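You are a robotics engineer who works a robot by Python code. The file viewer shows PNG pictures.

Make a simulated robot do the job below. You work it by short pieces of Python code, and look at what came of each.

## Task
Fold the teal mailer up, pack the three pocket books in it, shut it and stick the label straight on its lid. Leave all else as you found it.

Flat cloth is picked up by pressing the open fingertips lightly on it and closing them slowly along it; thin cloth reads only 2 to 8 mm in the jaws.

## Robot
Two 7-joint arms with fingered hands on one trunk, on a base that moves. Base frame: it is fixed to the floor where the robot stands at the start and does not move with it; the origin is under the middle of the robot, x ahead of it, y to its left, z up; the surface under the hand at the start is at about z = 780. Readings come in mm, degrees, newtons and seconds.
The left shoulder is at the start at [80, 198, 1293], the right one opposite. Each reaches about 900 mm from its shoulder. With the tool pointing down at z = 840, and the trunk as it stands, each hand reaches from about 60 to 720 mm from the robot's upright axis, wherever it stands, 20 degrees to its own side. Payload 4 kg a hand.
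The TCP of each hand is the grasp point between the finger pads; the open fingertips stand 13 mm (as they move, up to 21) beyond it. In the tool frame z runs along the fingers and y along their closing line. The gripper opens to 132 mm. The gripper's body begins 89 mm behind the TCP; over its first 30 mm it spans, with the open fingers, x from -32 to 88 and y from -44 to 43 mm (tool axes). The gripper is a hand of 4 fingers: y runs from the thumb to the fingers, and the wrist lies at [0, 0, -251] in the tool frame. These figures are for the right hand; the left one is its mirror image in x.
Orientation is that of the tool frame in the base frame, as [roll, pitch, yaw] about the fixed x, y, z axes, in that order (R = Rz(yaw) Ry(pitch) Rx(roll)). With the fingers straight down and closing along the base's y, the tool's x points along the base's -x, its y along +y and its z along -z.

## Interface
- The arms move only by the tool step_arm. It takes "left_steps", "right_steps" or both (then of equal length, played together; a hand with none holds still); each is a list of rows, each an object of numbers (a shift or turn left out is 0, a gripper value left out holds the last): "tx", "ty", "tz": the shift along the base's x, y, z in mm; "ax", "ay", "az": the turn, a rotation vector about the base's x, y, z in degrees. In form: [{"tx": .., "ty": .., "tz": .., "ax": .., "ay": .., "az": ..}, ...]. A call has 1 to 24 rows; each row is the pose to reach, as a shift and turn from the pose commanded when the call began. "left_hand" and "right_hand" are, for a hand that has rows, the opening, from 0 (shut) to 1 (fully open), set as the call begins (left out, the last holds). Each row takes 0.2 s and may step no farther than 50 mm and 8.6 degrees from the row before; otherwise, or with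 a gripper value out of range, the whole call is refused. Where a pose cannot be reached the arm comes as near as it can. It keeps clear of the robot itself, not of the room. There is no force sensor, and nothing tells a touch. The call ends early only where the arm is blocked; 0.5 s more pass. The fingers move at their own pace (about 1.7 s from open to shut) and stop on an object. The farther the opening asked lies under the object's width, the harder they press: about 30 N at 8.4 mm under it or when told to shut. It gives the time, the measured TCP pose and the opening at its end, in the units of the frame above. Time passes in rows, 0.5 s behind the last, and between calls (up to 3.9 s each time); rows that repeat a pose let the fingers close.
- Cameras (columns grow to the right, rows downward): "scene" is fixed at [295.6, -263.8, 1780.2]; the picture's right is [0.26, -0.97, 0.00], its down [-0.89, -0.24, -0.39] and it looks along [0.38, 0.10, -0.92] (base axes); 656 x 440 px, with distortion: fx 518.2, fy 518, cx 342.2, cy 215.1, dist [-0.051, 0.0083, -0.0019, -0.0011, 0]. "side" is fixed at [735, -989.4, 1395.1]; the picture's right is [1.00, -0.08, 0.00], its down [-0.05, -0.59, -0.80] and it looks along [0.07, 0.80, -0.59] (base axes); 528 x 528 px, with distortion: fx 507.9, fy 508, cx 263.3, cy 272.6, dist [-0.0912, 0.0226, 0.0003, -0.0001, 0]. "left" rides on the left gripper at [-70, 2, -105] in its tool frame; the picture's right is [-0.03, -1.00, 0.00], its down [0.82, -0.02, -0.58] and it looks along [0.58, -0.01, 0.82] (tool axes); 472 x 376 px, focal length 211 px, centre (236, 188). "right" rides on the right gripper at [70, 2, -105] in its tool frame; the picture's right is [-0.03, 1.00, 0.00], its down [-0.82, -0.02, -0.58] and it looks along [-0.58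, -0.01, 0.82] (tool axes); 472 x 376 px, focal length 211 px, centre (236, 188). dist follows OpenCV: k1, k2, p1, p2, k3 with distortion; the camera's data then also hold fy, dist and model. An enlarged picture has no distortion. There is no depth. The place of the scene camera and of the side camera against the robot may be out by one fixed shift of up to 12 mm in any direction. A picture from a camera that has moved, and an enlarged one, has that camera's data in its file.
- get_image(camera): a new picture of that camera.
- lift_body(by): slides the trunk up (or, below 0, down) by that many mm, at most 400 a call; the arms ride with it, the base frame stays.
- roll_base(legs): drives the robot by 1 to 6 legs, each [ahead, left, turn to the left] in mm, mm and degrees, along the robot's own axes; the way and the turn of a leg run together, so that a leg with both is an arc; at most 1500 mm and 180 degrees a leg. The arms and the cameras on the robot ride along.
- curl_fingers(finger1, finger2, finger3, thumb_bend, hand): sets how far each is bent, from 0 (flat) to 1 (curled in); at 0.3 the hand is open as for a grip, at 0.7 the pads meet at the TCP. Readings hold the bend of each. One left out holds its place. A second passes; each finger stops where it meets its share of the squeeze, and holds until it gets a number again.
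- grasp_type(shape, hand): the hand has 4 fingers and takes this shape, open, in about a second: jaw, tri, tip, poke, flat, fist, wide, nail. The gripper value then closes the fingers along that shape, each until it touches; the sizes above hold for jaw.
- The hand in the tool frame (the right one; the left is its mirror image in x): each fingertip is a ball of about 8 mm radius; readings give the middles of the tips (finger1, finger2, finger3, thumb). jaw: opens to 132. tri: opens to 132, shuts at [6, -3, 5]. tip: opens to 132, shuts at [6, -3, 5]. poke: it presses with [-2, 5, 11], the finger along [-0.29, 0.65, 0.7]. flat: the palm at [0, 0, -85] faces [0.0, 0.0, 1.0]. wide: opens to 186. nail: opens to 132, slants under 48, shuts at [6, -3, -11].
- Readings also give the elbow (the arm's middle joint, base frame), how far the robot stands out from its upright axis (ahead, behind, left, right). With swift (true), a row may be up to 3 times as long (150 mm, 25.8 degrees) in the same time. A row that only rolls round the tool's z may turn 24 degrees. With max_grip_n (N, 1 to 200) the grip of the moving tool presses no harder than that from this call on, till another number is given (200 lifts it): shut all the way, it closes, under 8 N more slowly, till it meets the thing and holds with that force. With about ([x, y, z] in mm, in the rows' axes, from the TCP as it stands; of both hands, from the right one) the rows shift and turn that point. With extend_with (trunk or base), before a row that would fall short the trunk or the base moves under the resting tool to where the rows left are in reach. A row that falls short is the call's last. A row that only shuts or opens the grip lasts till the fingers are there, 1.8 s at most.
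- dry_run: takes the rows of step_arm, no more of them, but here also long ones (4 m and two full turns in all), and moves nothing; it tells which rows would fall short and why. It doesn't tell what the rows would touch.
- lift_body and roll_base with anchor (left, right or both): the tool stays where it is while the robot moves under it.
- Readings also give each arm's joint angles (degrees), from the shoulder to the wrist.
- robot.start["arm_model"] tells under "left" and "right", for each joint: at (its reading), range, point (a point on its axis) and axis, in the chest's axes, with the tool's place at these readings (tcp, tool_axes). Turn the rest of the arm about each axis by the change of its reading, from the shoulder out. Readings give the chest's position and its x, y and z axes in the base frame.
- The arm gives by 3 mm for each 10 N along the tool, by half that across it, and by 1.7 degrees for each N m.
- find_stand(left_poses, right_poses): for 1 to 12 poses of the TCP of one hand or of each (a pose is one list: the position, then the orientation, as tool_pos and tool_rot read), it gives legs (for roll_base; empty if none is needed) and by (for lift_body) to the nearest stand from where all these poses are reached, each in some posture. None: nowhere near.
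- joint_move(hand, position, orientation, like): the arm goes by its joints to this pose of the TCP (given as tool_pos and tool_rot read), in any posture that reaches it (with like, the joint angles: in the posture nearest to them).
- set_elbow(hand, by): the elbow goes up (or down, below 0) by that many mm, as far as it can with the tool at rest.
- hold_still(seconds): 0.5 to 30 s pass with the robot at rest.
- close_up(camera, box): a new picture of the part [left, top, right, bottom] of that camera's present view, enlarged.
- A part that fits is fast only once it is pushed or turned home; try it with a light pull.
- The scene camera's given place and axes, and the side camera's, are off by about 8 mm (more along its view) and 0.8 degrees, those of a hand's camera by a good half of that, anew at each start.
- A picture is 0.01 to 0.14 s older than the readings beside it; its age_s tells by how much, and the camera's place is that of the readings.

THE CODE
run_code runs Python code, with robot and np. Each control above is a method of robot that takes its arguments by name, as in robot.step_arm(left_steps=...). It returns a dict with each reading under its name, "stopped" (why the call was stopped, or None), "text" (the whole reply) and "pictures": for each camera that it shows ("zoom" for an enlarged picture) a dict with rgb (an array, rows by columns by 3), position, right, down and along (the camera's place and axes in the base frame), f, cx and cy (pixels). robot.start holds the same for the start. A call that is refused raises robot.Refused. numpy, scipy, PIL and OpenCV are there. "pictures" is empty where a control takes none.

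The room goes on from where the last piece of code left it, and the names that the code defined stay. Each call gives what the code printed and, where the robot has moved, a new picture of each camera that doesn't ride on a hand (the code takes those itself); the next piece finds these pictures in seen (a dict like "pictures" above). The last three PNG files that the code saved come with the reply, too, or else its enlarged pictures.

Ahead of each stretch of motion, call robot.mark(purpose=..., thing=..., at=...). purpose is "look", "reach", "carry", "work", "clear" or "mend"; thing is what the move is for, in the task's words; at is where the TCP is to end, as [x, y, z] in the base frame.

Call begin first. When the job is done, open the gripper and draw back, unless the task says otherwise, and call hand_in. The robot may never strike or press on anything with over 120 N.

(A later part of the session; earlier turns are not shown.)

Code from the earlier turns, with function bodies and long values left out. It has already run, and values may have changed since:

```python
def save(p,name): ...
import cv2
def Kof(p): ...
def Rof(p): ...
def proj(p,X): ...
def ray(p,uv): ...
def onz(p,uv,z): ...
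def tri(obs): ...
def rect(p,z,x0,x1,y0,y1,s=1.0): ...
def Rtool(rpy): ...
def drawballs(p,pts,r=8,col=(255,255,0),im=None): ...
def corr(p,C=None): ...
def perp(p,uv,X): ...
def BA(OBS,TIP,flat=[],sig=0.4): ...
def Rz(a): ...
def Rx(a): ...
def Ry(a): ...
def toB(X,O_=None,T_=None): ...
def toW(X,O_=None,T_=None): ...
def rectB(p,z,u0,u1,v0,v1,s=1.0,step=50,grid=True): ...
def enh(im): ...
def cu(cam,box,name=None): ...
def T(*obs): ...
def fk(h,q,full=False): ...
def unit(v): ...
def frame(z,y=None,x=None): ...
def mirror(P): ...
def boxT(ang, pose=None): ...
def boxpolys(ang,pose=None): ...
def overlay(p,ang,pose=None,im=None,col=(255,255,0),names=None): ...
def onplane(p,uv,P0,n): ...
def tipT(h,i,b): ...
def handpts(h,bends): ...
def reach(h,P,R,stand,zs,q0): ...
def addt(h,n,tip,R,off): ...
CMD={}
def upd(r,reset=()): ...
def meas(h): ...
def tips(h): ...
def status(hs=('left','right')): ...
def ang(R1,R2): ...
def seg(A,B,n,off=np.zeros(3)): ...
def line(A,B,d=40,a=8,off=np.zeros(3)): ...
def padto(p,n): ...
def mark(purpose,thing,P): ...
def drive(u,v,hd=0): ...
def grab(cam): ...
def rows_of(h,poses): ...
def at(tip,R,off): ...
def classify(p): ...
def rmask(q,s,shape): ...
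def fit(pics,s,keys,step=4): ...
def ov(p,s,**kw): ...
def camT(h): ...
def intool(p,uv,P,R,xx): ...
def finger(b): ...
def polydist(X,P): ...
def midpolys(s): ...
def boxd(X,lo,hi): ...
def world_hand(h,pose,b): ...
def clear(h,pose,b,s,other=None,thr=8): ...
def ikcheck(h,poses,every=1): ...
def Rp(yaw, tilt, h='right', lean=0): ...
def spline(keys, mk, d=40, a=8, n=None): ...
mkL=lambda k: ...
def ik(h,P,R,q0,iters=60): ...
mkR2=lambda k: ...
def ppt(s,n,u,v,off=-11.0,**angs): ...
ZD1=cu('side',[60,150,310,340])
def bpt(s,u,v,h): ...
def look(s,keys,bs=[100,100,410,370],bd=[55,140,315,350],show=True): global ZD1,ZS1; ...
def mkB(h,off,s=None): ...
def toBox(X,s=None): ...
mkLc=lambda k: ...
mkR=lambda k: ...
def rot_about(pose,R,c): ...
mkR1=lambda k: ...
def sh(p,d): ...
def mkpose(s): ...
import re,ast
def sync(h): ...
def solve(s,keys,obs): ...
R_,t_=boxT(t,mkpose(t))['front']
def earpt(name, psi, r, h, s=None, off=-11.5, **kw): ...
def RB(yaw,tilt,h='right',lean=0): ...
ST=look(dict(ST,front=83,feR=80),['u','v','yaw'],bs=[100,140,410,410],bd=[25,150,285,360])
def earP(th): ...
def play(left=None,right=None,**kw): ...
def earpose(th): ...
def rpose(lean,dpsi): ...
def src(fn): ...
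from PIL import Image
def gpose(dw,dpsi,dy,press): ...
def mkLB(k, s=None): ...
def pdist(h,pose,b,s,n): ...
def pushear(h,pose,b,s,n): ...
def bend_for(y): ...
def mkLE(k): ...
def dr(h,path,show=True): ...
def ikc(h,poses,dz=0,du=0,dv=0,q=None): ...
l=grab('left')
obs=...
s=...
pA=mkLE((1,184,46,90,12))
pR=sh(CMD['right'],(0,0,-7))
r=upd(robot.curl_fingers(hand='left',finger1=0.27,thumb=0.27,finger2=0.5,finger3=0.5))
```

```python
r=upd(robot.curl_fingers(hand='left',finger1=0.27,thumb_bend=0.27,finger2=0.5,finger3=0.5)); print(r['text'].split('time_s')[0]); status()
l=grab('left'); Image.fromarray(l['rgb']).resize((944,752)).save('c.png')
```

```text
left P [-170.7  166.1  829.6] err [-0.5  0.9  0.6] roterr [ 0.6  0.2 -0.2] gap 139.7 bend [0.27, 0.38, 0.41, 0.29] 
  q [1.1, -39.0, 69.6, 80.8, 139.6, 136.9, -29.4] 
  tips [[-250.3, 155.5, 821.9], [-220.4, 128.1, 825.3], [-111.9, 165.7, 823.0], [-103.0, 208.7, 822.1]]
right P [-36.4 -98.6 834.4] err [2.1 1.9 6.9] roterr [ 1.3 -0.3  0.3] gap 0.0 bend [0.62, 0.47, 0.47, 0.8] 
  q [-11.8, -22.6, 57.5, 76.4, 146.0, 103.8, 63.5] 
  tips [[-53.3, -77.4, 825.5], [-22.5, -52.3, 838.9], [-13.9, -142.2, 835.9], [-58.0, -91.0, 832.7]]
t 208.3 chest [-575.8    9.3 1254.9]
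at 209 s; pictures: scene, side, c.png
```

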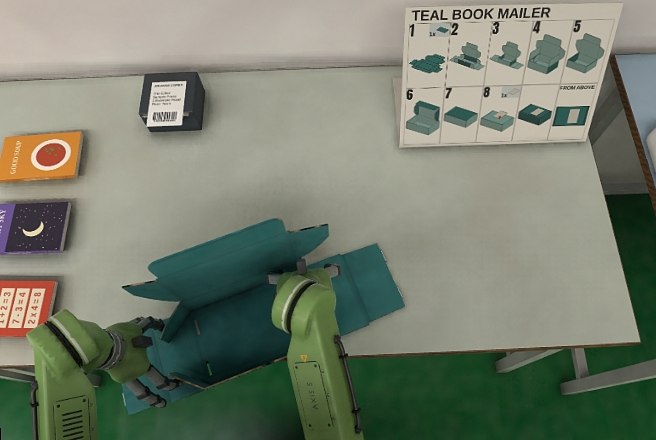

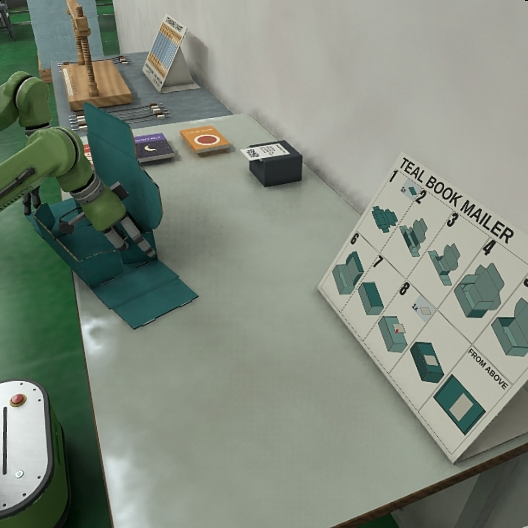

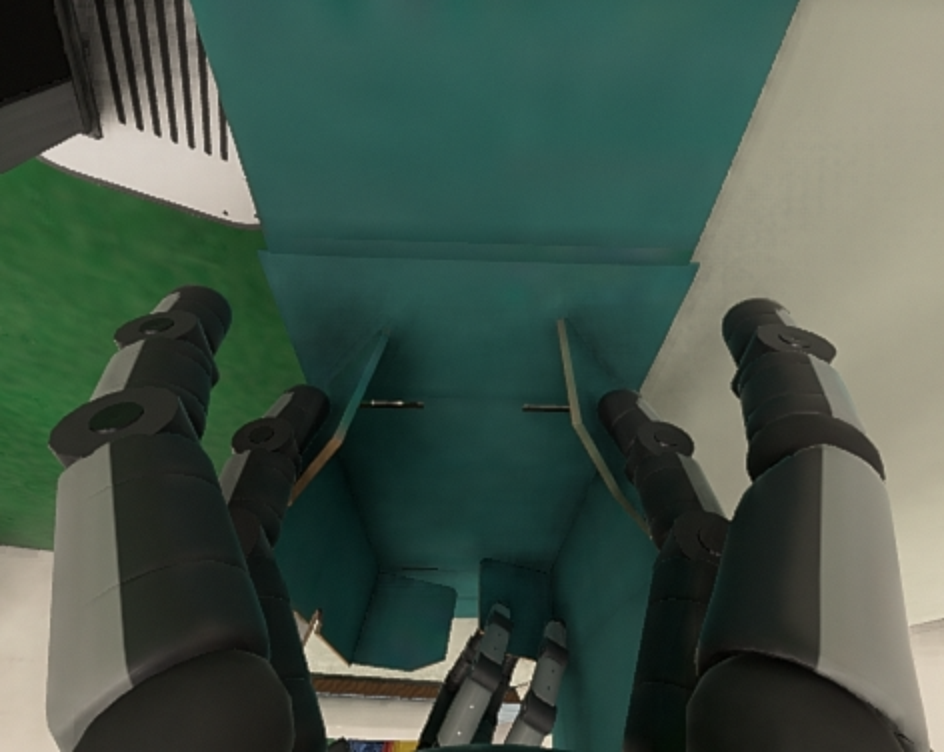

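```python
l=grab('left'); 
t=dict(ST,feL=50,beL=47)
im=ov(l,t,names=['feL','beL','outL','base']); Image.fromarray(np.hstack([l['rgb'],im])).resize((1416,564)).save('c.png')
r=robot.dry_run(left_steps=[dict(tx=0)]); print(r['text'])
m=re.search(r'left fingertips at the last pose.*?: (\[\[.*?\]\])',r['text']); print(toBox(toB(np.array(ast.literal_eval(m.group(1))))).round(0))
```

```text
every row is in reach
left fingertips at the last pose, as now bent (base frame): [[266.0, 66.0, 822.0], [321.0, 64.0, 829.0], [387.0, 112.0, 823.0], [389.0, 160.0, 821.0]]
[[-76. 201.  39.]
 [-34. 166.  46.]
 [ 48. 165.  40.]
 [ 78. 202.  38.]]
at 209 s; pictures: scene, side, c.png
```

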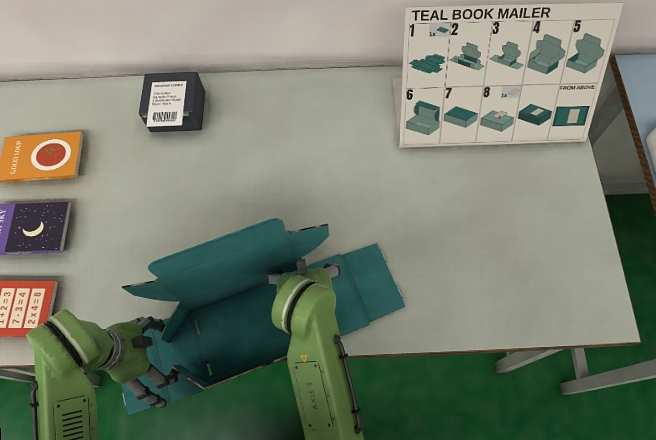

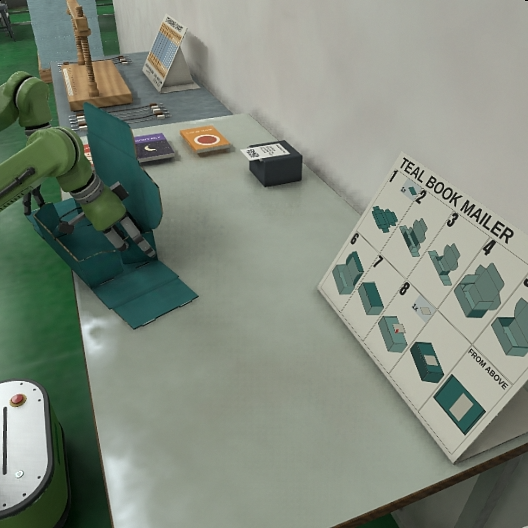

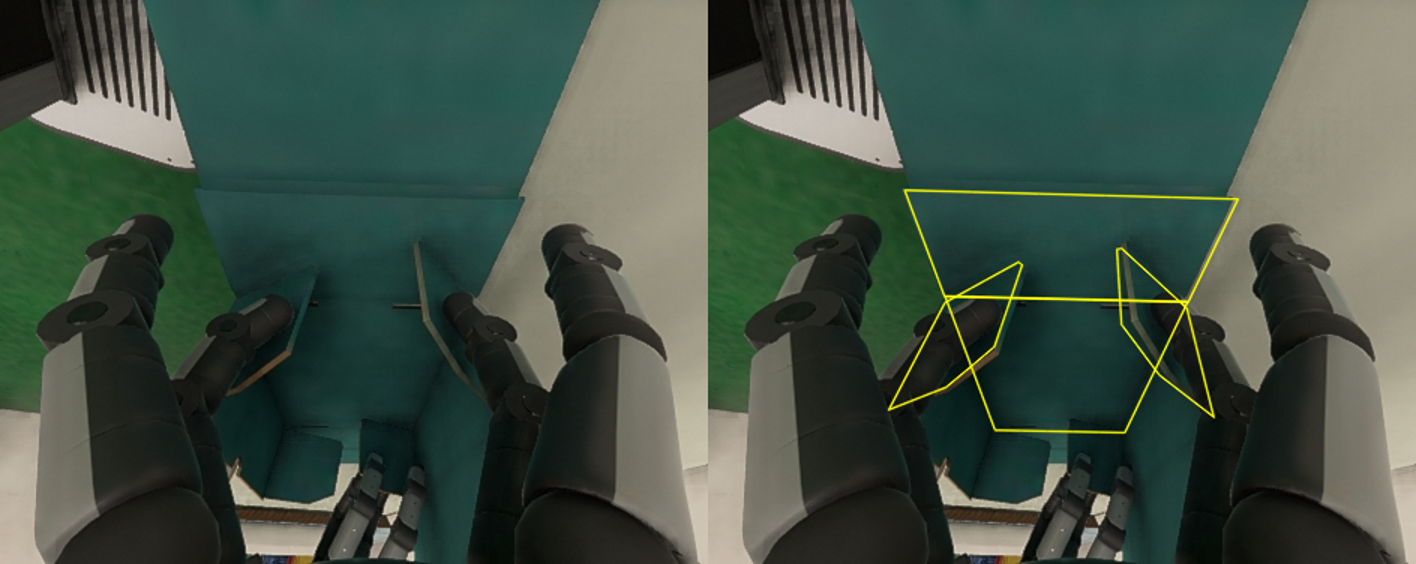

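```python
keys=[(1,184,46,90,12),(-2,170,47,90,12),(-5,150,48,90,13),(-6,124,49,90,14)]
path=spline(keys,mkLE,d=10)
play(left=path); status()
l=grab('left')
s=look(dict(ST,feL=135,beL=140),['u','v','yaw','back','lid'],bs=[80,130,410,420],bd=[20,140,300,360])
Image.fromarray(np.hstack([l['rgb'],ov(l,s,names=['feL','beL','outL','base'])])).resize((1416,564)).save('c.png'); print(toBox(tips('left'),s).round(0))
```

```text
left P [-157.7  108.7  831.3] err [-1.3  2.4 -0.7] roterr [0.4 0.6 0.3] gap 139.7 bend [0.27, 0.49, 0.48, 0.31] 
  q [-7.8, -33.5, 65.4, 80.8, 142.1, 134.9, -18.2] 
  tips [[-237.2, 97.1, 823.6], [-191.3, 76.1, 829.9], [-110.2, 105.4, 826.1], [-90.4, 151.6, 822.7]]
right P [-36.9 -98.8 833.9] err [1.5 1.8 6.4] roterr [ 1.3 -0.4  0.5] gap 0.0 bend [0.63, 0.48, 0.47, 0.8] 
  q [-11.7, -22.5, 57.5, 76.4, 146.0, 103.6, 63.5] 
  tips [[-53.9, -77.6, 825.0], [-23.3, -52.6, 838.9], [-14.3, -142.2, 835.4], [-58.6, -91.2, 832.1]]
t 211.4 chest [-574.5    9.7 1256.5]
{'u': -106.71, 'v': -7.58, 'yaw': 19.52, 'front': 82.4, 'beR': 118, 'feR': 90, 'back': 93.45, 'lid': -1.64, 'feL': 135, 'beL': 140, 'wL': -10}
[[-88. 142.  41.]
 [-52. 107.  47.]
 [ 34. 108.  43.]
 [ 69. 145.  40.]]
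at 212 s; pictures: scene, side, a.png, b.png, c.png
```

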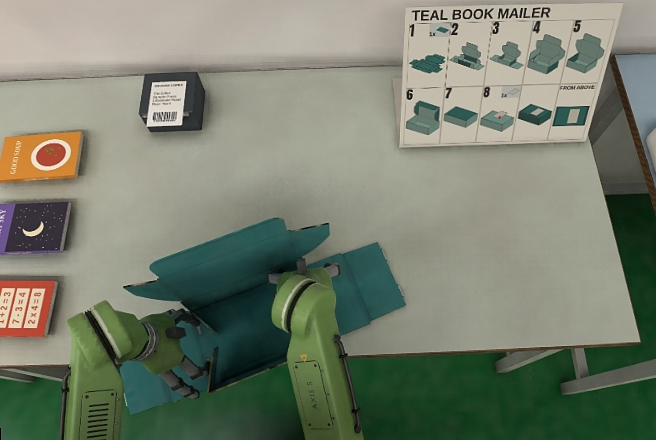

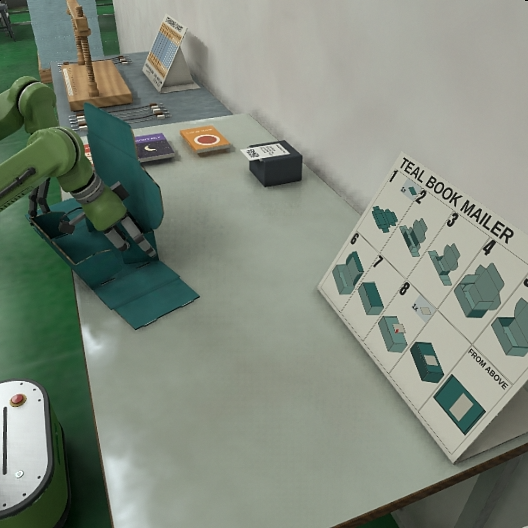

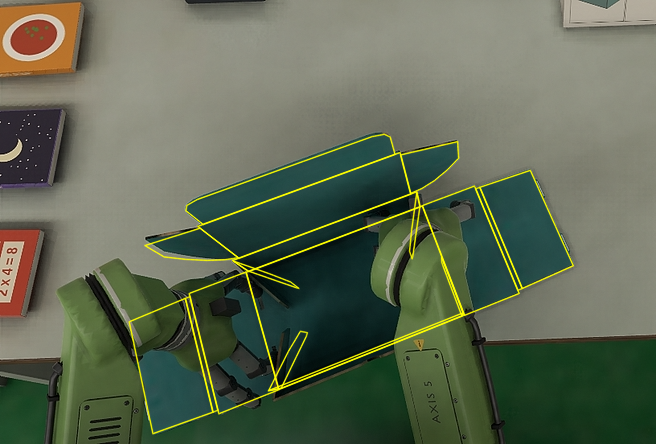

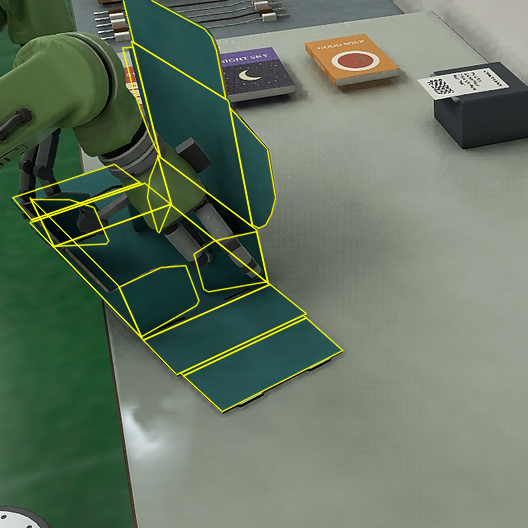

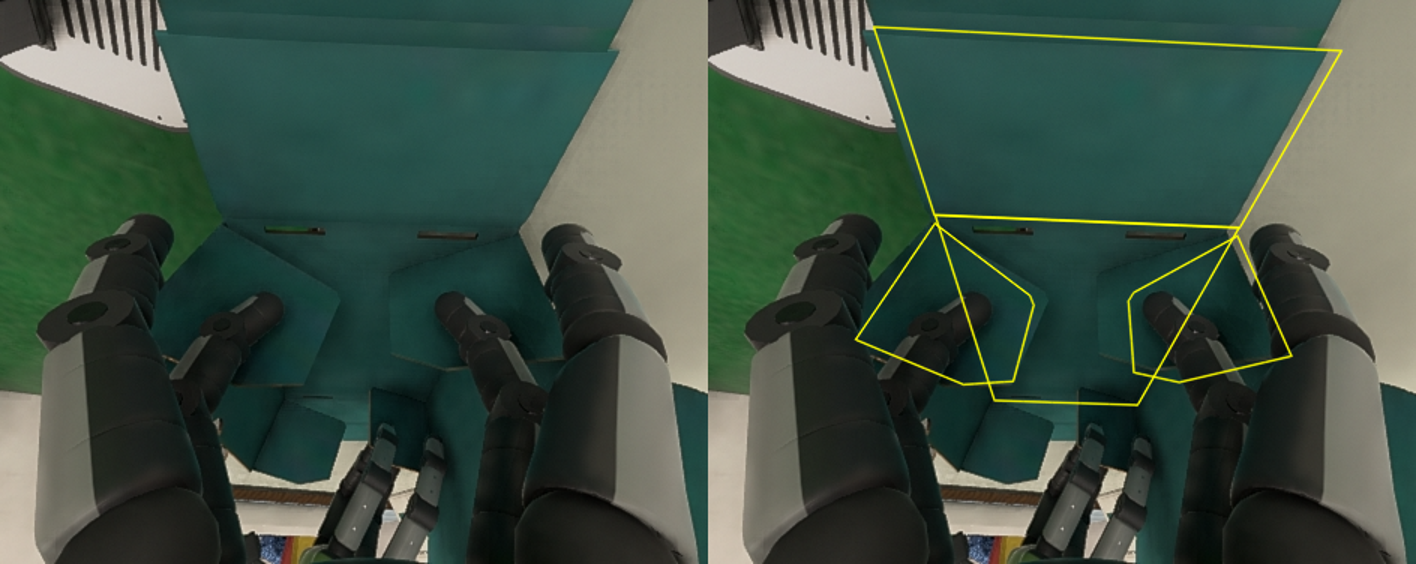

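```python
k=1/1.5
s=solve(s,['u','v','yaw'],[(l,(156*k,31*k),'outL',-78.4,197.4,0),(l,(619*k,52*k),'outL',78.4,197.4,0),(l,(478*k,236*k),'base',57,115.2,0),(l,(264*k,229*k),'base',-57,115.2,0),(ZD1,(343,350),'inR',71.2,-276.7,0),(ZD1,(223,411),'inR',-71.2,-276.7,0)])
s=solve(dict(s,feL=125,beL=125,front=75),['front','feL','beL'],[(l,(303*k,385*k),'feL',-134.3,190.5,-3),(l,(340*k,298*k),'feL',-85,190.5,-3),(l,(391*k,353*k),'beL',134.3,190.5,-3),(l,(390*k,277*k),'beL',85,190.5,-3)])
print(toBox(tips('left'),s).round(0))
z=cu('scene',[140,280,300,410]); Image.fromarray(ov(z,s)).save('a.png')
```

```text
{'u': -108.5, 'v': -9.4, 'yaw': 20.0} res [-0.6  1.1  0.7 -0.6  0.5  0.1  0.2 -0.  -0.3  0.3 -0.2  1. ]
{'front': 73.8, 'feL': 115.9, 'beL': 120.7} res [-0.8 -2.  -0.8  0.2  1.1 -1.9  1.6 -0. ]
[[-85. 144.  41.]
 [-49. 109.  47.]
 [ 38. 108.  43.]
 [ 72. 145.  40.]]
at 212 s; pictures: a.png
```

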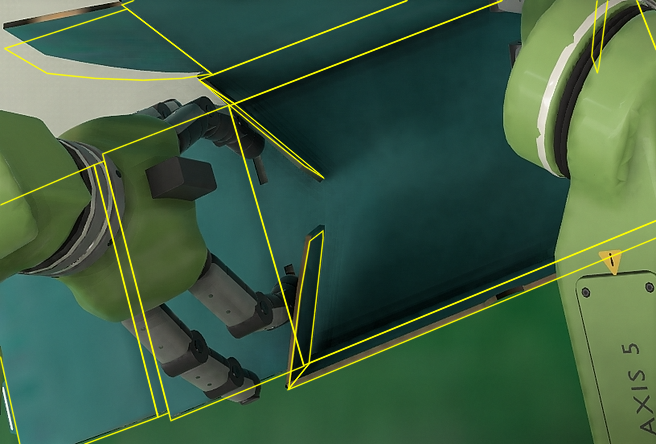

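```python
ST.update(s)
def tipang(tp,s,n):
    t=dict(s); t[n]=60
    while t[n]<179:
        R,tt=boxT(t,mkpose(t))[n]; z=((tp-tt)@R)[2]
        if z<-11: return t[n]
        t[n]+=0.5
tp=tips('left'); Rb=Rz(ST['yaw'])
for dv,du,fr in((0,0,73.8),(-10,0,71),(-13,0,70),(-16,0,69),(-13,-3,69),(-16,-3,68)):
    d=Rb@np.array([du,dv,0]); t=dict(ST,front=fr); a,b=tipang(tp[1]+d,t,'feL'),tipang(tp[2]+d,t,'beL'); t.update(feL=a,beL=b)
    p=sh(meas('left'),d); print(dv,du,a,b,clear('left',p,[.27,.49,.48,.31],t,thr=6))
```

```text
0 0 119.0 121.5 [('feL', 'f1_1', 0.3), ('beL', 'f2_1', -4.2)]
-10 0 128.5 133.5 [('feL', 'f1_1', -0.4), ('beL', 'f2_1', -6.9)]
-13 0 131.0 136.0 [('feL', 'f1_1', -0.3), ('beL', 'f2_1', -7.8)]
-16 0 133.0 139.0 [('front', 'tip0', 5.9), ('back', 'tip3', 4.9), ('feL', 'f1_1', -0.4), ('beL', 'f2_1', -8.3)]
-13 -3 132.5 133.5 [('feL', 'f1_1', -0.4), ('beL', 'f2_1', -7.1)]
-16 -3 135.0 136.0 [('front', 'tip0', 4.4), ('feL', 'f1_1', -0.1), ('beL', 'f2_1', -7.8)]
at 212 s; pictures: none, as the robot has not moved
```

```python
pB=sh(CMD['left'],Rb@np.array([-3,-18.5,0]))
play(left=seg(CMD['left'],pB,3)); 
upd(robot.hold_still(seconds=12)); status()
l=grab('left'); z=cu('scene',[140,280,300,410]); t=dict(ST,front=68,feL=137,beL=138)
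Image.fromarray(np.vstack([z['rgb'],ov(z,t)])).save('a.png')
Image.fromarray(np.hstack([l['rgb'],ov(l,t,names=['feL','beL','outL','base'])])).resize((1416,564)).save('c.png')
```

```text
left P [-152.6   88.8  832.1] err [0.4 0.8 0.1] roterr [ 0.4  0.4 -0.1] gap 139.7 bend [0.27, 0.47, 0.48, 0.31] 
  q [-10.9, -31.2, 64.1, 80.0, 142.4, 134.2, -15.0] 
  tips [[-232.1, 77.7, 824.1], [-188.7, 56.2, 832.0], [-105.1, 85.2, 827.0], [-85.0, 131.3, 823.7]]
right P [-36.9 -98.9 833.8] err [1.6 1.6 6.3] roterr [ 1.4 -0.3  0.4] gap 0.0 bend [0.62, 0.48, 0.47, 0.8] 
  q [-11.8, -22.5, 57.5, 76.4, 146.0, 103.6, 63.6] 
  tips [[-53.9, -77.7, 824.9], [-23.2, -52.7, 838.8], [-14.2, -142.4, 835.2], [-58.5, -91.3, 832.1]]
t 224.7 chest [-574.8    8.9 1255.9]
at 225 s; pictures: scene, side, a.png, c.png
```

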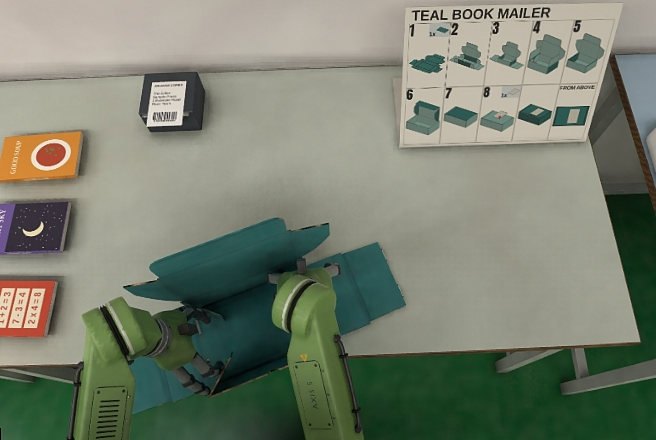

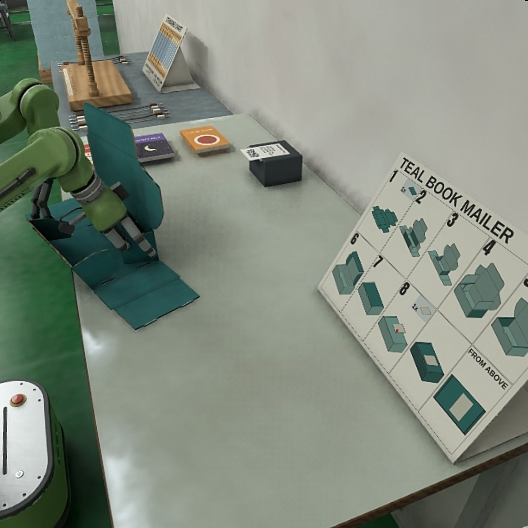

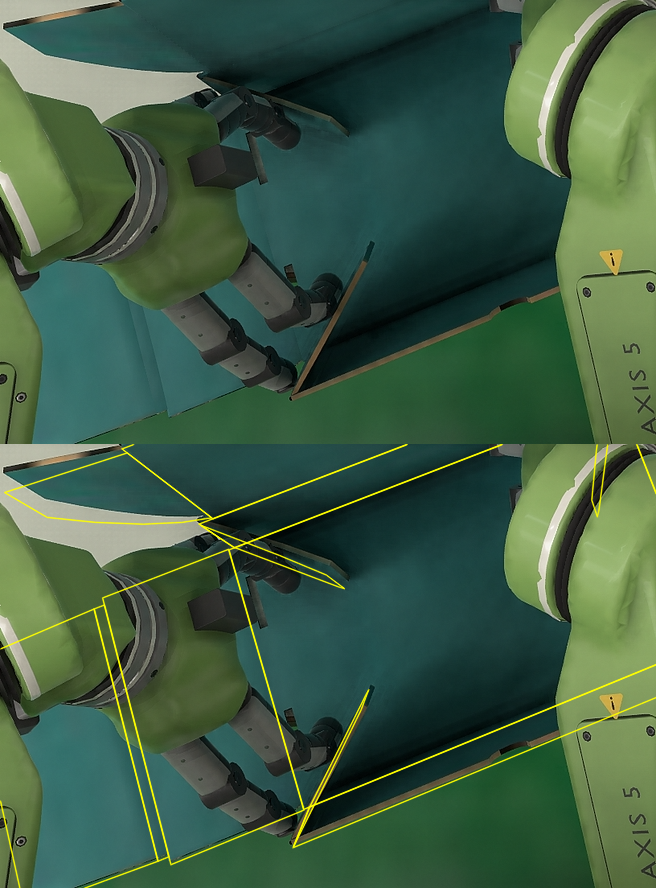

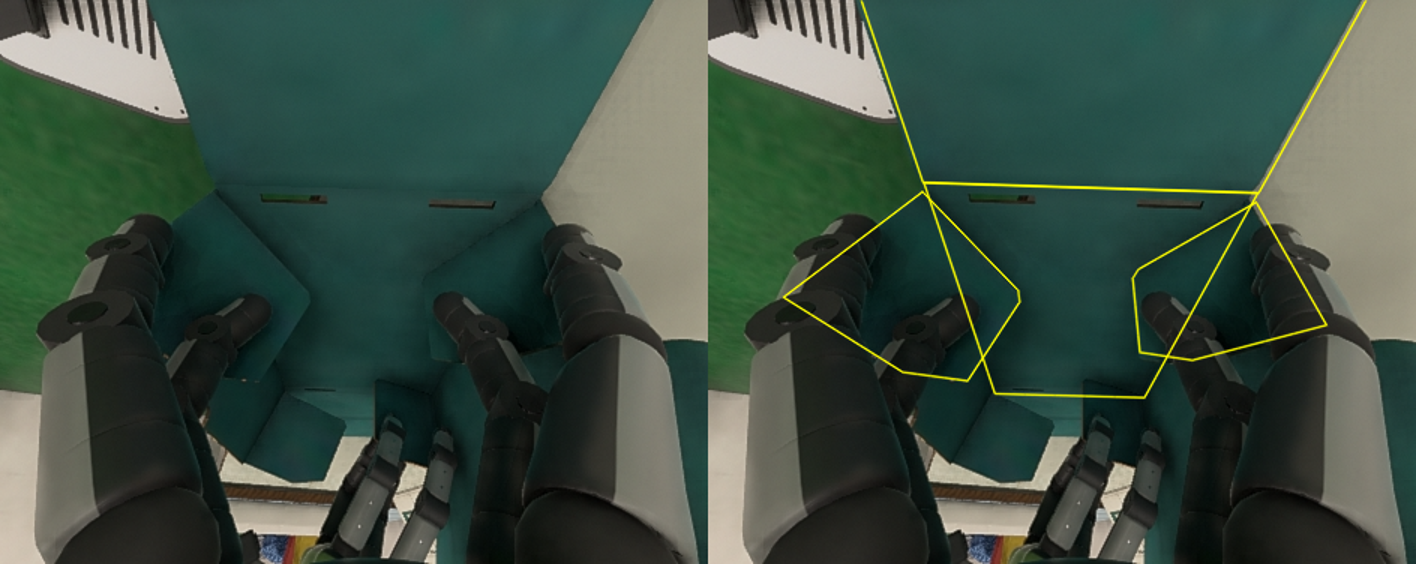

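```python
from scipy.optimize import minimize
import matplotlib; matplotlib.use('Agg'); import matplotlib.pyplot as plt
LL=[75.4,6.1,74.5]
def chain(th):
    p=np.array([122.,0]); a=0; out=[]
    for L,t in zip(LL,th):
        a+=np.radians(t); e=np.array([np.cos(a),np.sin(a)]); n=np.array([e[1],-e[0]]); out.append((p,e,n,L)); p=p+L*e
    return out
def fing2(b,side):
    f=finger(b); P=[];r=[]
    for k,(n,r0,r1) in enumerate([(14,11,11),(10,10.5,9.5),(8,9.5,8)]):
        for s_ in np.linspace(0,1,n): P.append(f[k]*(1-s_)+f[k+1]*s_); r.append(r0*(1-s_)+r1*s_)
    P=np.array(P); P[:,0]*=side; return P,np.array(r)   # y>0 : towards the box's middle
def hand2(k):
    # k: inner tip v,h (for bend 0), tilt, inner bend, outer bend
    t=np.radians(k[2]); ey=np.array([-np.cos(t),np.sin(t)]); ez=np.array([-np.sin(t),-np.cos(t)]); O_=np.array(k[:2])-103*ey+13*ez
    out=[]
    for b,sd in((k[3],1),(k[4],-1)):
        P,r=fing2(b,sd); out.append((O_+P[:,:1]*ey+P[:,1:]*ez,r))
    return out,O_
def cont(th,H):
    res=[]
    for j,(p,e,n,L) in enumerate(chain(th)):
        for i,(P,r) in enumerate(H):
            x=(P-p)@e; y=(P-p)@n; cx=np.clip(x,0,L); cy=np.clip(y,0,3); d=np.hypot(x-cx,y-cy)-r; m=d.argmin()
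            res.append((j,i,m,d[m],cx[m],cy[m]))
    return res
def sim2(keys,mu=0.8,ks=(8.5,8.5,8.5),n=8,th=None,t0=None,KP=15.):
    th=np.zeros(3) if th is None else np.array(th,float); t0=np.zeros(3) if t0 is None else np.array(t0,float); ks=np.array(ks); log=[]; prev=[]
    K=np.vstack([np.linspace(a,b,n+1)[1:] for a,b in zip(np.array(keys,float),np.array(keys[1:],float))]); Hp=hand2(keys[0])[0]
    for k in K:
        H=hand2(k)[0]
        def slip(x,c):
            j,i,m,cx,cy,N,nn,pf=c; p,e,n_,L=chain(x)[j]; q=p+cx*e+cy*n_
            a0=Hp[i][0][m]-Hp[i][0][m-1 if m else 1]; a1=H[i][0][m]-H[i][0][m-1 if m else 1]; da=np.arctan2(a0[0]*a1[1]-a0[1]*a1[0],a0@a1+1e-9)
            rr=pf-Hp[i][0][m]; w=H[i][0][m]+np.array([rr[0]*np.cos(da)-rr[1]*np.sin(da),rr[0]*np.sin(da)+rr[1]*np.cos(da)])
            return (w-q)@np.array([-nn[1],nn[0]])
        def E(x):
            e=(0.5*ks*(x-t0)**2).sum()*np.pi/180+50*min(x[0],0)**2+50*max(x[0]-90.3,0)**2
            for c in cont(x,H): e+=0.5*KP*min(c[3],0)**2
            for c in prev: e+=mu*c[5]*np.sqrt(slip(x,c)**2+0.01)
            p,e_,n_,L=chain(x)[2]; e+=0.5*KP*min((p+76.7*e_+1.5*n_)[1]+(0 if (p+76.7*e_)[0]<113 else 3.5),0)**2
            return e
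        x=minimize(E,th,method='Nelder-Mead',options=dict(xatol=0.02,fatol=0.002,initial_simplex=th+np.vstack([np.zeros(3),np.eye(3)*1.5]))).x
        th=x; t0=np.maximum(t0,np.minimum(0.45*th,th-26)); prev=[]; ch=chain(th); A=[];cs=[]
        for j,i,m,d,cx,cy in cont(th,H):
            if d<-0.005:
                p,e,n_,L=ch[j]; q=p+cx*e+cy*n_; nn=q-H[i][0][m]; nn/=np.linalg.norm(nn); prev.append((j,i,m,cx,cy,-KP*d,nn,q)); cs.append((j,i,q,nn,-KP*d,cx,m))
        M=ks*(th-t0); cr=lambda a,b:a[0]*b[1]-a[1]*b[0]; F=np.zeros(2); roll=0
        if cs:
            An=np.array([[cr(q-ch[a][0],nn)*N*(j>=a) for j,i,q,nn,N,cx,m in cs] for a in range(3)]); At=np.array([[cr(q-ch[a][0],[-nn[1],nn[0]])*(j>=a) for j,i,q,nn,N,cx,m in cs] for a in range(3)])
            rows=slice(1,3) if th[0]>90.2 else slice(0,3)
            ft=np.linalg.lstsq(At[rows],(M-An.sum(1))[rows],rcond=0.05)[0]
            for (j,i,q,nn,N,cx,m),f in zip(cs,ft):
                f=np.clip(f,-mu*N,mu*N); Fi=N*nn+f*np.array([-nn[1],nn[0]]); F+=Fi; roll+=cr(q-[-122,0],Fi)/1000
        log.append(dict(k=k,th=th.copy(),t0=t0.copy(),cs=[('io'[i]+'OSI'[j],round(cx),round(N,1),m) for j,i,q,nn,N,cx,m in cs],F=F.round(1),roll=round(roll,2))); Hp=H
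    return log
def show2(log,every,name='a.png',pr=True):
    L=log[every-1::every]; nc=4; nr=int(np.ceil(len(L)/nc)); fig,ax=plt.subplots(nr,nc,figsize=(16,3.3*nr)); ax=ax.ravel()
    for a,g in zip(ax,L):
        for p,e,n,Ln in chain(g['th']): a.fill(*np.array([p,p+Ln*e,p+Ln*e+3*n,p+3*n]).T,color='teal')
        a.fill([0,122,122,0],[0,0,-3,-3],color='teal'); a.fill([118.6,121.6,121.6,118.6],[2.5,2.5,72,72],color='orange')
        for (P,r),c in zip(hand2(g['k'])[0],'rb'):
            for p,rr in zip(P,r): a.add_patch(plt.Circle(p,rr,color=c,alpha=0.15,lw=0))
        a.set_aspect('equal'); a.set_xlim(20,400); a.set_ylim(-50,240); a.set_title(str(g['th'].round(0)))
        if pr: print(g['k'].round(2),g['th'].round(0),g['cs'],g['F'],g['roll'])
    plt.tight_layout(); plt.savefig(name,dpi=80); plt.close()
keys=[(262,-28,12,0,1),(260,0,12,0,1),(252,30,12,0,1),(236,58,12,0,1),(212,82,12,0,1),(182,100,12,0,1),(150,108,12,0,1),(120,106,12,0,1),(95,98,12,0,1),(72,84,12,0,1),(56,68,12,0,1),(51,56,12,0,1),(51,56,12,.25,1),(51,56,12,.48,1)]
import time; t_=time.time(); log=sim2(keys); print(time.time()-t_); show2(log,8)
```

```text
Traceback (most recent call last):
  File "code109", line 3, in <module>
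    import matplotlib; matplotlib.use('Agg'); import matplotlib.pyplot as plt
    ^^^^^^^^^^^^^^^^^
ModuleNotFoundError: No module named 'matplotlib'
at 225 s; pictures: none, as the robot has not moved
```

```python
from scipy.optimize import minimize
import time
LL=[75.4,6.1,74.5]
def chain(th):
    p=np.array([122.,0]); a=0; out=[]
    for L,t in zip(LL,th):
        a+=np.radians(t); e=np.array([np.cos(a),np.sin(a)]); n=np.array([e[1],-e[0]]); out.append((p,e,n,L)); p=p+L*e
    return out
def fing2(b,side):
    f=finger(b); P=[];r=[]
    for k,(n,r0,r1) in enumerate([(20,11,11),(16,10.5,9.5),(14,9.5,8)]):
        for s_ in np.linspace(0,1,n)[(k>0):]: P.append(f[k]*(1-s_)+f[k+1]*s_); r.append(r0*(1-s_)+r1*s_)
    P=np.array(P); P[:,0]*=side; return P,np.array(r)   # y>0 : towards the box's middle
def hand2(k):
    # k: inner tip v,h (for bend 0), tilt, inner bend, outer bend
    t=np.radians(k[2]); ey=np.array([-np.cos(t),np.sin(t)]); ez=np.array([-np.sin(t),-np.cos(t)]); O_=np.array(k[:2])-103*ey+13*ez
    out=[]
    for b,sd in((k[3],1),(k[4],-1)):
        P,r=fing2(b,sd); out.append((O_+P[:,:1]*ey+P[:,1:]*ez,r))
    return out,O_
def cont(ch,H):
    res=[]
    for j,(p,e,n,L) in enumerate(ch):
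        for i,(P,r) in enumerate(H):
            x=(P-p)@e; y=(P-p)@n; cx=np.clip(x,0,L); cy=np.clip(y,0,3); d=np.hypot(x-cx,y-cy)-r; m=d.argmin()
            res.append((j,i,m,d[m],cx[m],cy[m]))
    return res
cr=lambda a,b:a[0]*b[1]-a[1]*b[0]
def sim2(keys,mu=0.8,ks=(8.5,8.5,8.5),n=8,th=None,t0=None,KP=10.):
    th=np.zeros(3) if th is None else np.array(th,float); t0=np.zeros(3) if t0 is None else np.array(t0,float); ks=np.array(ks); log=[]; prev=[]
    K=np.vstack([np.linspace(a,b,n+1)[1:] for a,b in zip(np.array(keys,float),np.array(keys[1:],float))]); Hp=hand2(keys[0])[0]
    for k in K:
        H=hand2(k)[0]; anc=[]
        for j,i,m,cx,cy,N,nn,pf in prev:
            m2=m-1 if m else 1; a0=Hp[i][0][m]-Hp[i][0][m2]; a1=H[i][0][m]-H[i][0][m2]; da=np.arctan2(cr(a0,a1),a0@a1); rr=pf-Hp[i][0][m]
            anc.append((j,cx,cy,N,np.array([-nn[1],nn[0]]),H[i][0][m]+np.array([rr[0]*np.cos(da)-rr[1]*np.sin(da),rr[0]*np.sin(da)+rr[1]*np.cos(da)])))
        def E(x):
            ch=chain(x); e=(0.5*ks*(x-t0)**2).sum()*np.pi/180+50*min(x[0],0)**2+50*max(x[0]-90.3,0)**2
            for c in cont(ch,H): e+=0.5*KP*min(c[3],0)**2
            for j,cx,cy,N,tt,w in anc:
                p,e_,n_,L=ch[j]; e+=mu*N*np.sqrt(((w-p-cx*e_-cy*n_)@tt)**2+0.01)
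            p,e_,n_,L=ch[2]; q=p+76.7*e_+1.5*n_; e+=0.5*KP*min(q[1]+(0 if q[0]<113.5 else 3.5),0)**2+0.5*KP*max(q[0]-117,0)**2*(x.sum()>200)
            return e
        x=th
        for sc in(1.5,0.4): x=minimize(E,x,method='Nelder-Mead',options=dict(xatol=0.02,fatol=0.002,initial_simplex=x+np.vstack([np.zeros(3),np.eye(3)*sc]))).x
        th=x; t0=np.maximum(t0,np.minimum(0.45*th,th-26)); prev=[]; ch=chain(th); cs=[]
        for j,i,m,d,cx,cy in cont(ch,H):
            if d<-0.005:
                p,e,n_,L=ch[j]; q=p+cx*e+cy*n_; nn=q-H[i][0][m]; nn/=np.linalg.norm(nn); prev.append((j,i,m,cx,cy,-KP*d,nn,q)); cs.append((j,i,q,nn,-KP*d,cx,m))
        M=ks*(th-t0); F=np.zeros(2); roll=0
        if cs:
            An=np.array([[cr(q-ch[a][0],nn)*N*(j>=a) for j,i,q,nn,N,cx,m in cs] for a in range(3)]); At=np.array([[cr(q-ch[a][0],[-nn[1],nn[0]])*(j>=a) for j,i,q,nn,N,cx,m in cs] for a in range(3)])
            rows=slice(1,3) if th[0]>90.2 else slice(0,3)
            ft=np.linalg.lstsq(At[rows],(M-An.sum(1))[rows],rcond=0.05)[0]
            for (j,i,q,nn,N,cx,m),f_ in zip(cs,ft):
                f_=np.clip(f_,-mu*N,mu*N); Fi=N*nn+f_*np.array([-nn[1],nn[0]]); F+=Fi; roll+=cr(q-[-122,0],Fi)/1000
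        log.append(dict(k=k,th=th.copy(),t0=t0.copy(),cs=[('io'[i]+'OSI'[j],round(cx),round(float(N),1),int(m)) for j,i,q,nn,N,cx,m in cs],F=F.round(1),roll=round(float(roll),2))); Hp=H
    return log
def show2(log,every,name='a.png',pr=True):
    L=log[every-1::every]; ims=[]
    for g in L:
        im=np.full((290,380,3),255,np.uint8); X=lambda P:np.round((np.array(P,float)*[1,-1]+[-20,240])*8).astype(np.int32)
        for (P,r),c in zip(hand2(g['k'])[0],((255,150,150),(150,150,255))):
            for p,rr in zip(P,r): cv2.circle(im,tuple(int(a) for a in X(p)),int(rr*8),c,-1,cv2.LINE_AA,3)
        for p,e,n,Ln in chain(g['th']): cv2.fillPoly(im,[X([p,p+Ln*e,p+Ln*e+3*n,p+3*n])],(0,120,120),cv2.LINE_AA,3)
        cv2.fillPoly(im,[X([(0,0),(122,0),(122,-3),(0,-3)])],(0,120,120),cv2.LINE_AA,3); cv2.fillPoly(im,[X([(118.6,2.5),(121.6,2.5),(121.6,72),(118.6,72)])],(255,140,0),cv2.LINE_AA,3)
        cv2.putText(im,str(g['th'].round(0)),(5,15),0,0.45,(0,0,0)); ims.append(im)
        if pr: print(g['k'].round(2),g['th'].round(0),g['cs'],g['F'],g['roll'])
    if name:
        while len(ims)%4: ims.append(ims[-1]*0+255)
        Image.fromarray(np.vstack([np.hstack(ims[i:i+4]) for i in range(0,len(ims),4)])).save(name)
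keys=[(262,-28,12,0,1),(260,0,12,0,1),(252,30,12,0,1),(236,58,12,0,1),(212,82,12,0,1),(182,100,12,0,1),(150,108,12,0,1),(120,106,12,0,1),(95,98,12,0,1),(72,84,12,0,1),(56,68,12,0,1),(51,56,12,0,1),(51,56,12,.25,1),(51,56,12,.48,1)]
t_=time.time(); log=sim2(keys,n=10); print(time.time()-t_); show2(log,10)
```

```text
4.4322190284729
[260.   0.  12.   0.   1.] [7. 4. 3.] [('iI', 74, 0.3, 31)] [-0.1  0.4] 0.15
[252.  30.  12.   0.   1.] [15.  7.  7.] [('iI', 74, 0.7, 32)] [-0.1  0.8] 0.33
[236.  58.  12.   0.   1.] [24. 11.  9.] [('iI', 45, 1.8, 47)] [-1.6  1. ] 0.44
[212.  82.  12.   0.   1.] [39. 13. 11.] [('iI', 39, 2.6, 47)] [-3.2 -0.7] 0.05
[182. 100.  12.   0.   1.] [58. 11. 10.] [('iI', 34, 2.4, 47)] [-2.3  0.7] 0.44
[150. 108.  12.   0.   1.] [73. 16. 13.] [('iI', 29, 4.0, 47)] [-3.6 -2.2] -0.21
[120. 106.  12.   0.   1.] [86. 23. 19.] [('iI', 24, 7.1, 47)] [-3.4 -7.3] -1.38
[95. 98. 12.  0.  1.] [90. 47. 23.] [('iI', 27, 6.9, 47)] [-2.4 -6.4] -1.15
[72. 84. 12.  0.  1.] [90. 60. 36.] [('iI', 44, 5.2, 47)] [-1.8 -5.5] -0.92
[56. 68. 12.  0.  1.] [86. 60. 52.] [('iI', 66, 3.6, 47)] [-1.6 -4.4] -0.69
[51. 56. 12.  0.  1.] [90. 62. 56.] [('oO', 48, 1.6, 47), ('iI', 69, 3.7, 47)] [-2.3 -4.4] -0.66
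[51.   56.   12.    0.25  1.  ] [88. 70. 73.] [('oO', 48, 12.8, 47), ('iI', 62, 5.6, 47)] [-5.8 -0.2] 0.37
[51.   56.   12.    0.48  1.  ] [88. 84. 94.] [('oO', 48, 15.3, 47), ('iI', 51, 9.0, 47)] [-6.1 -2. ] -0.09
at 225 s; pictures: a.png
```

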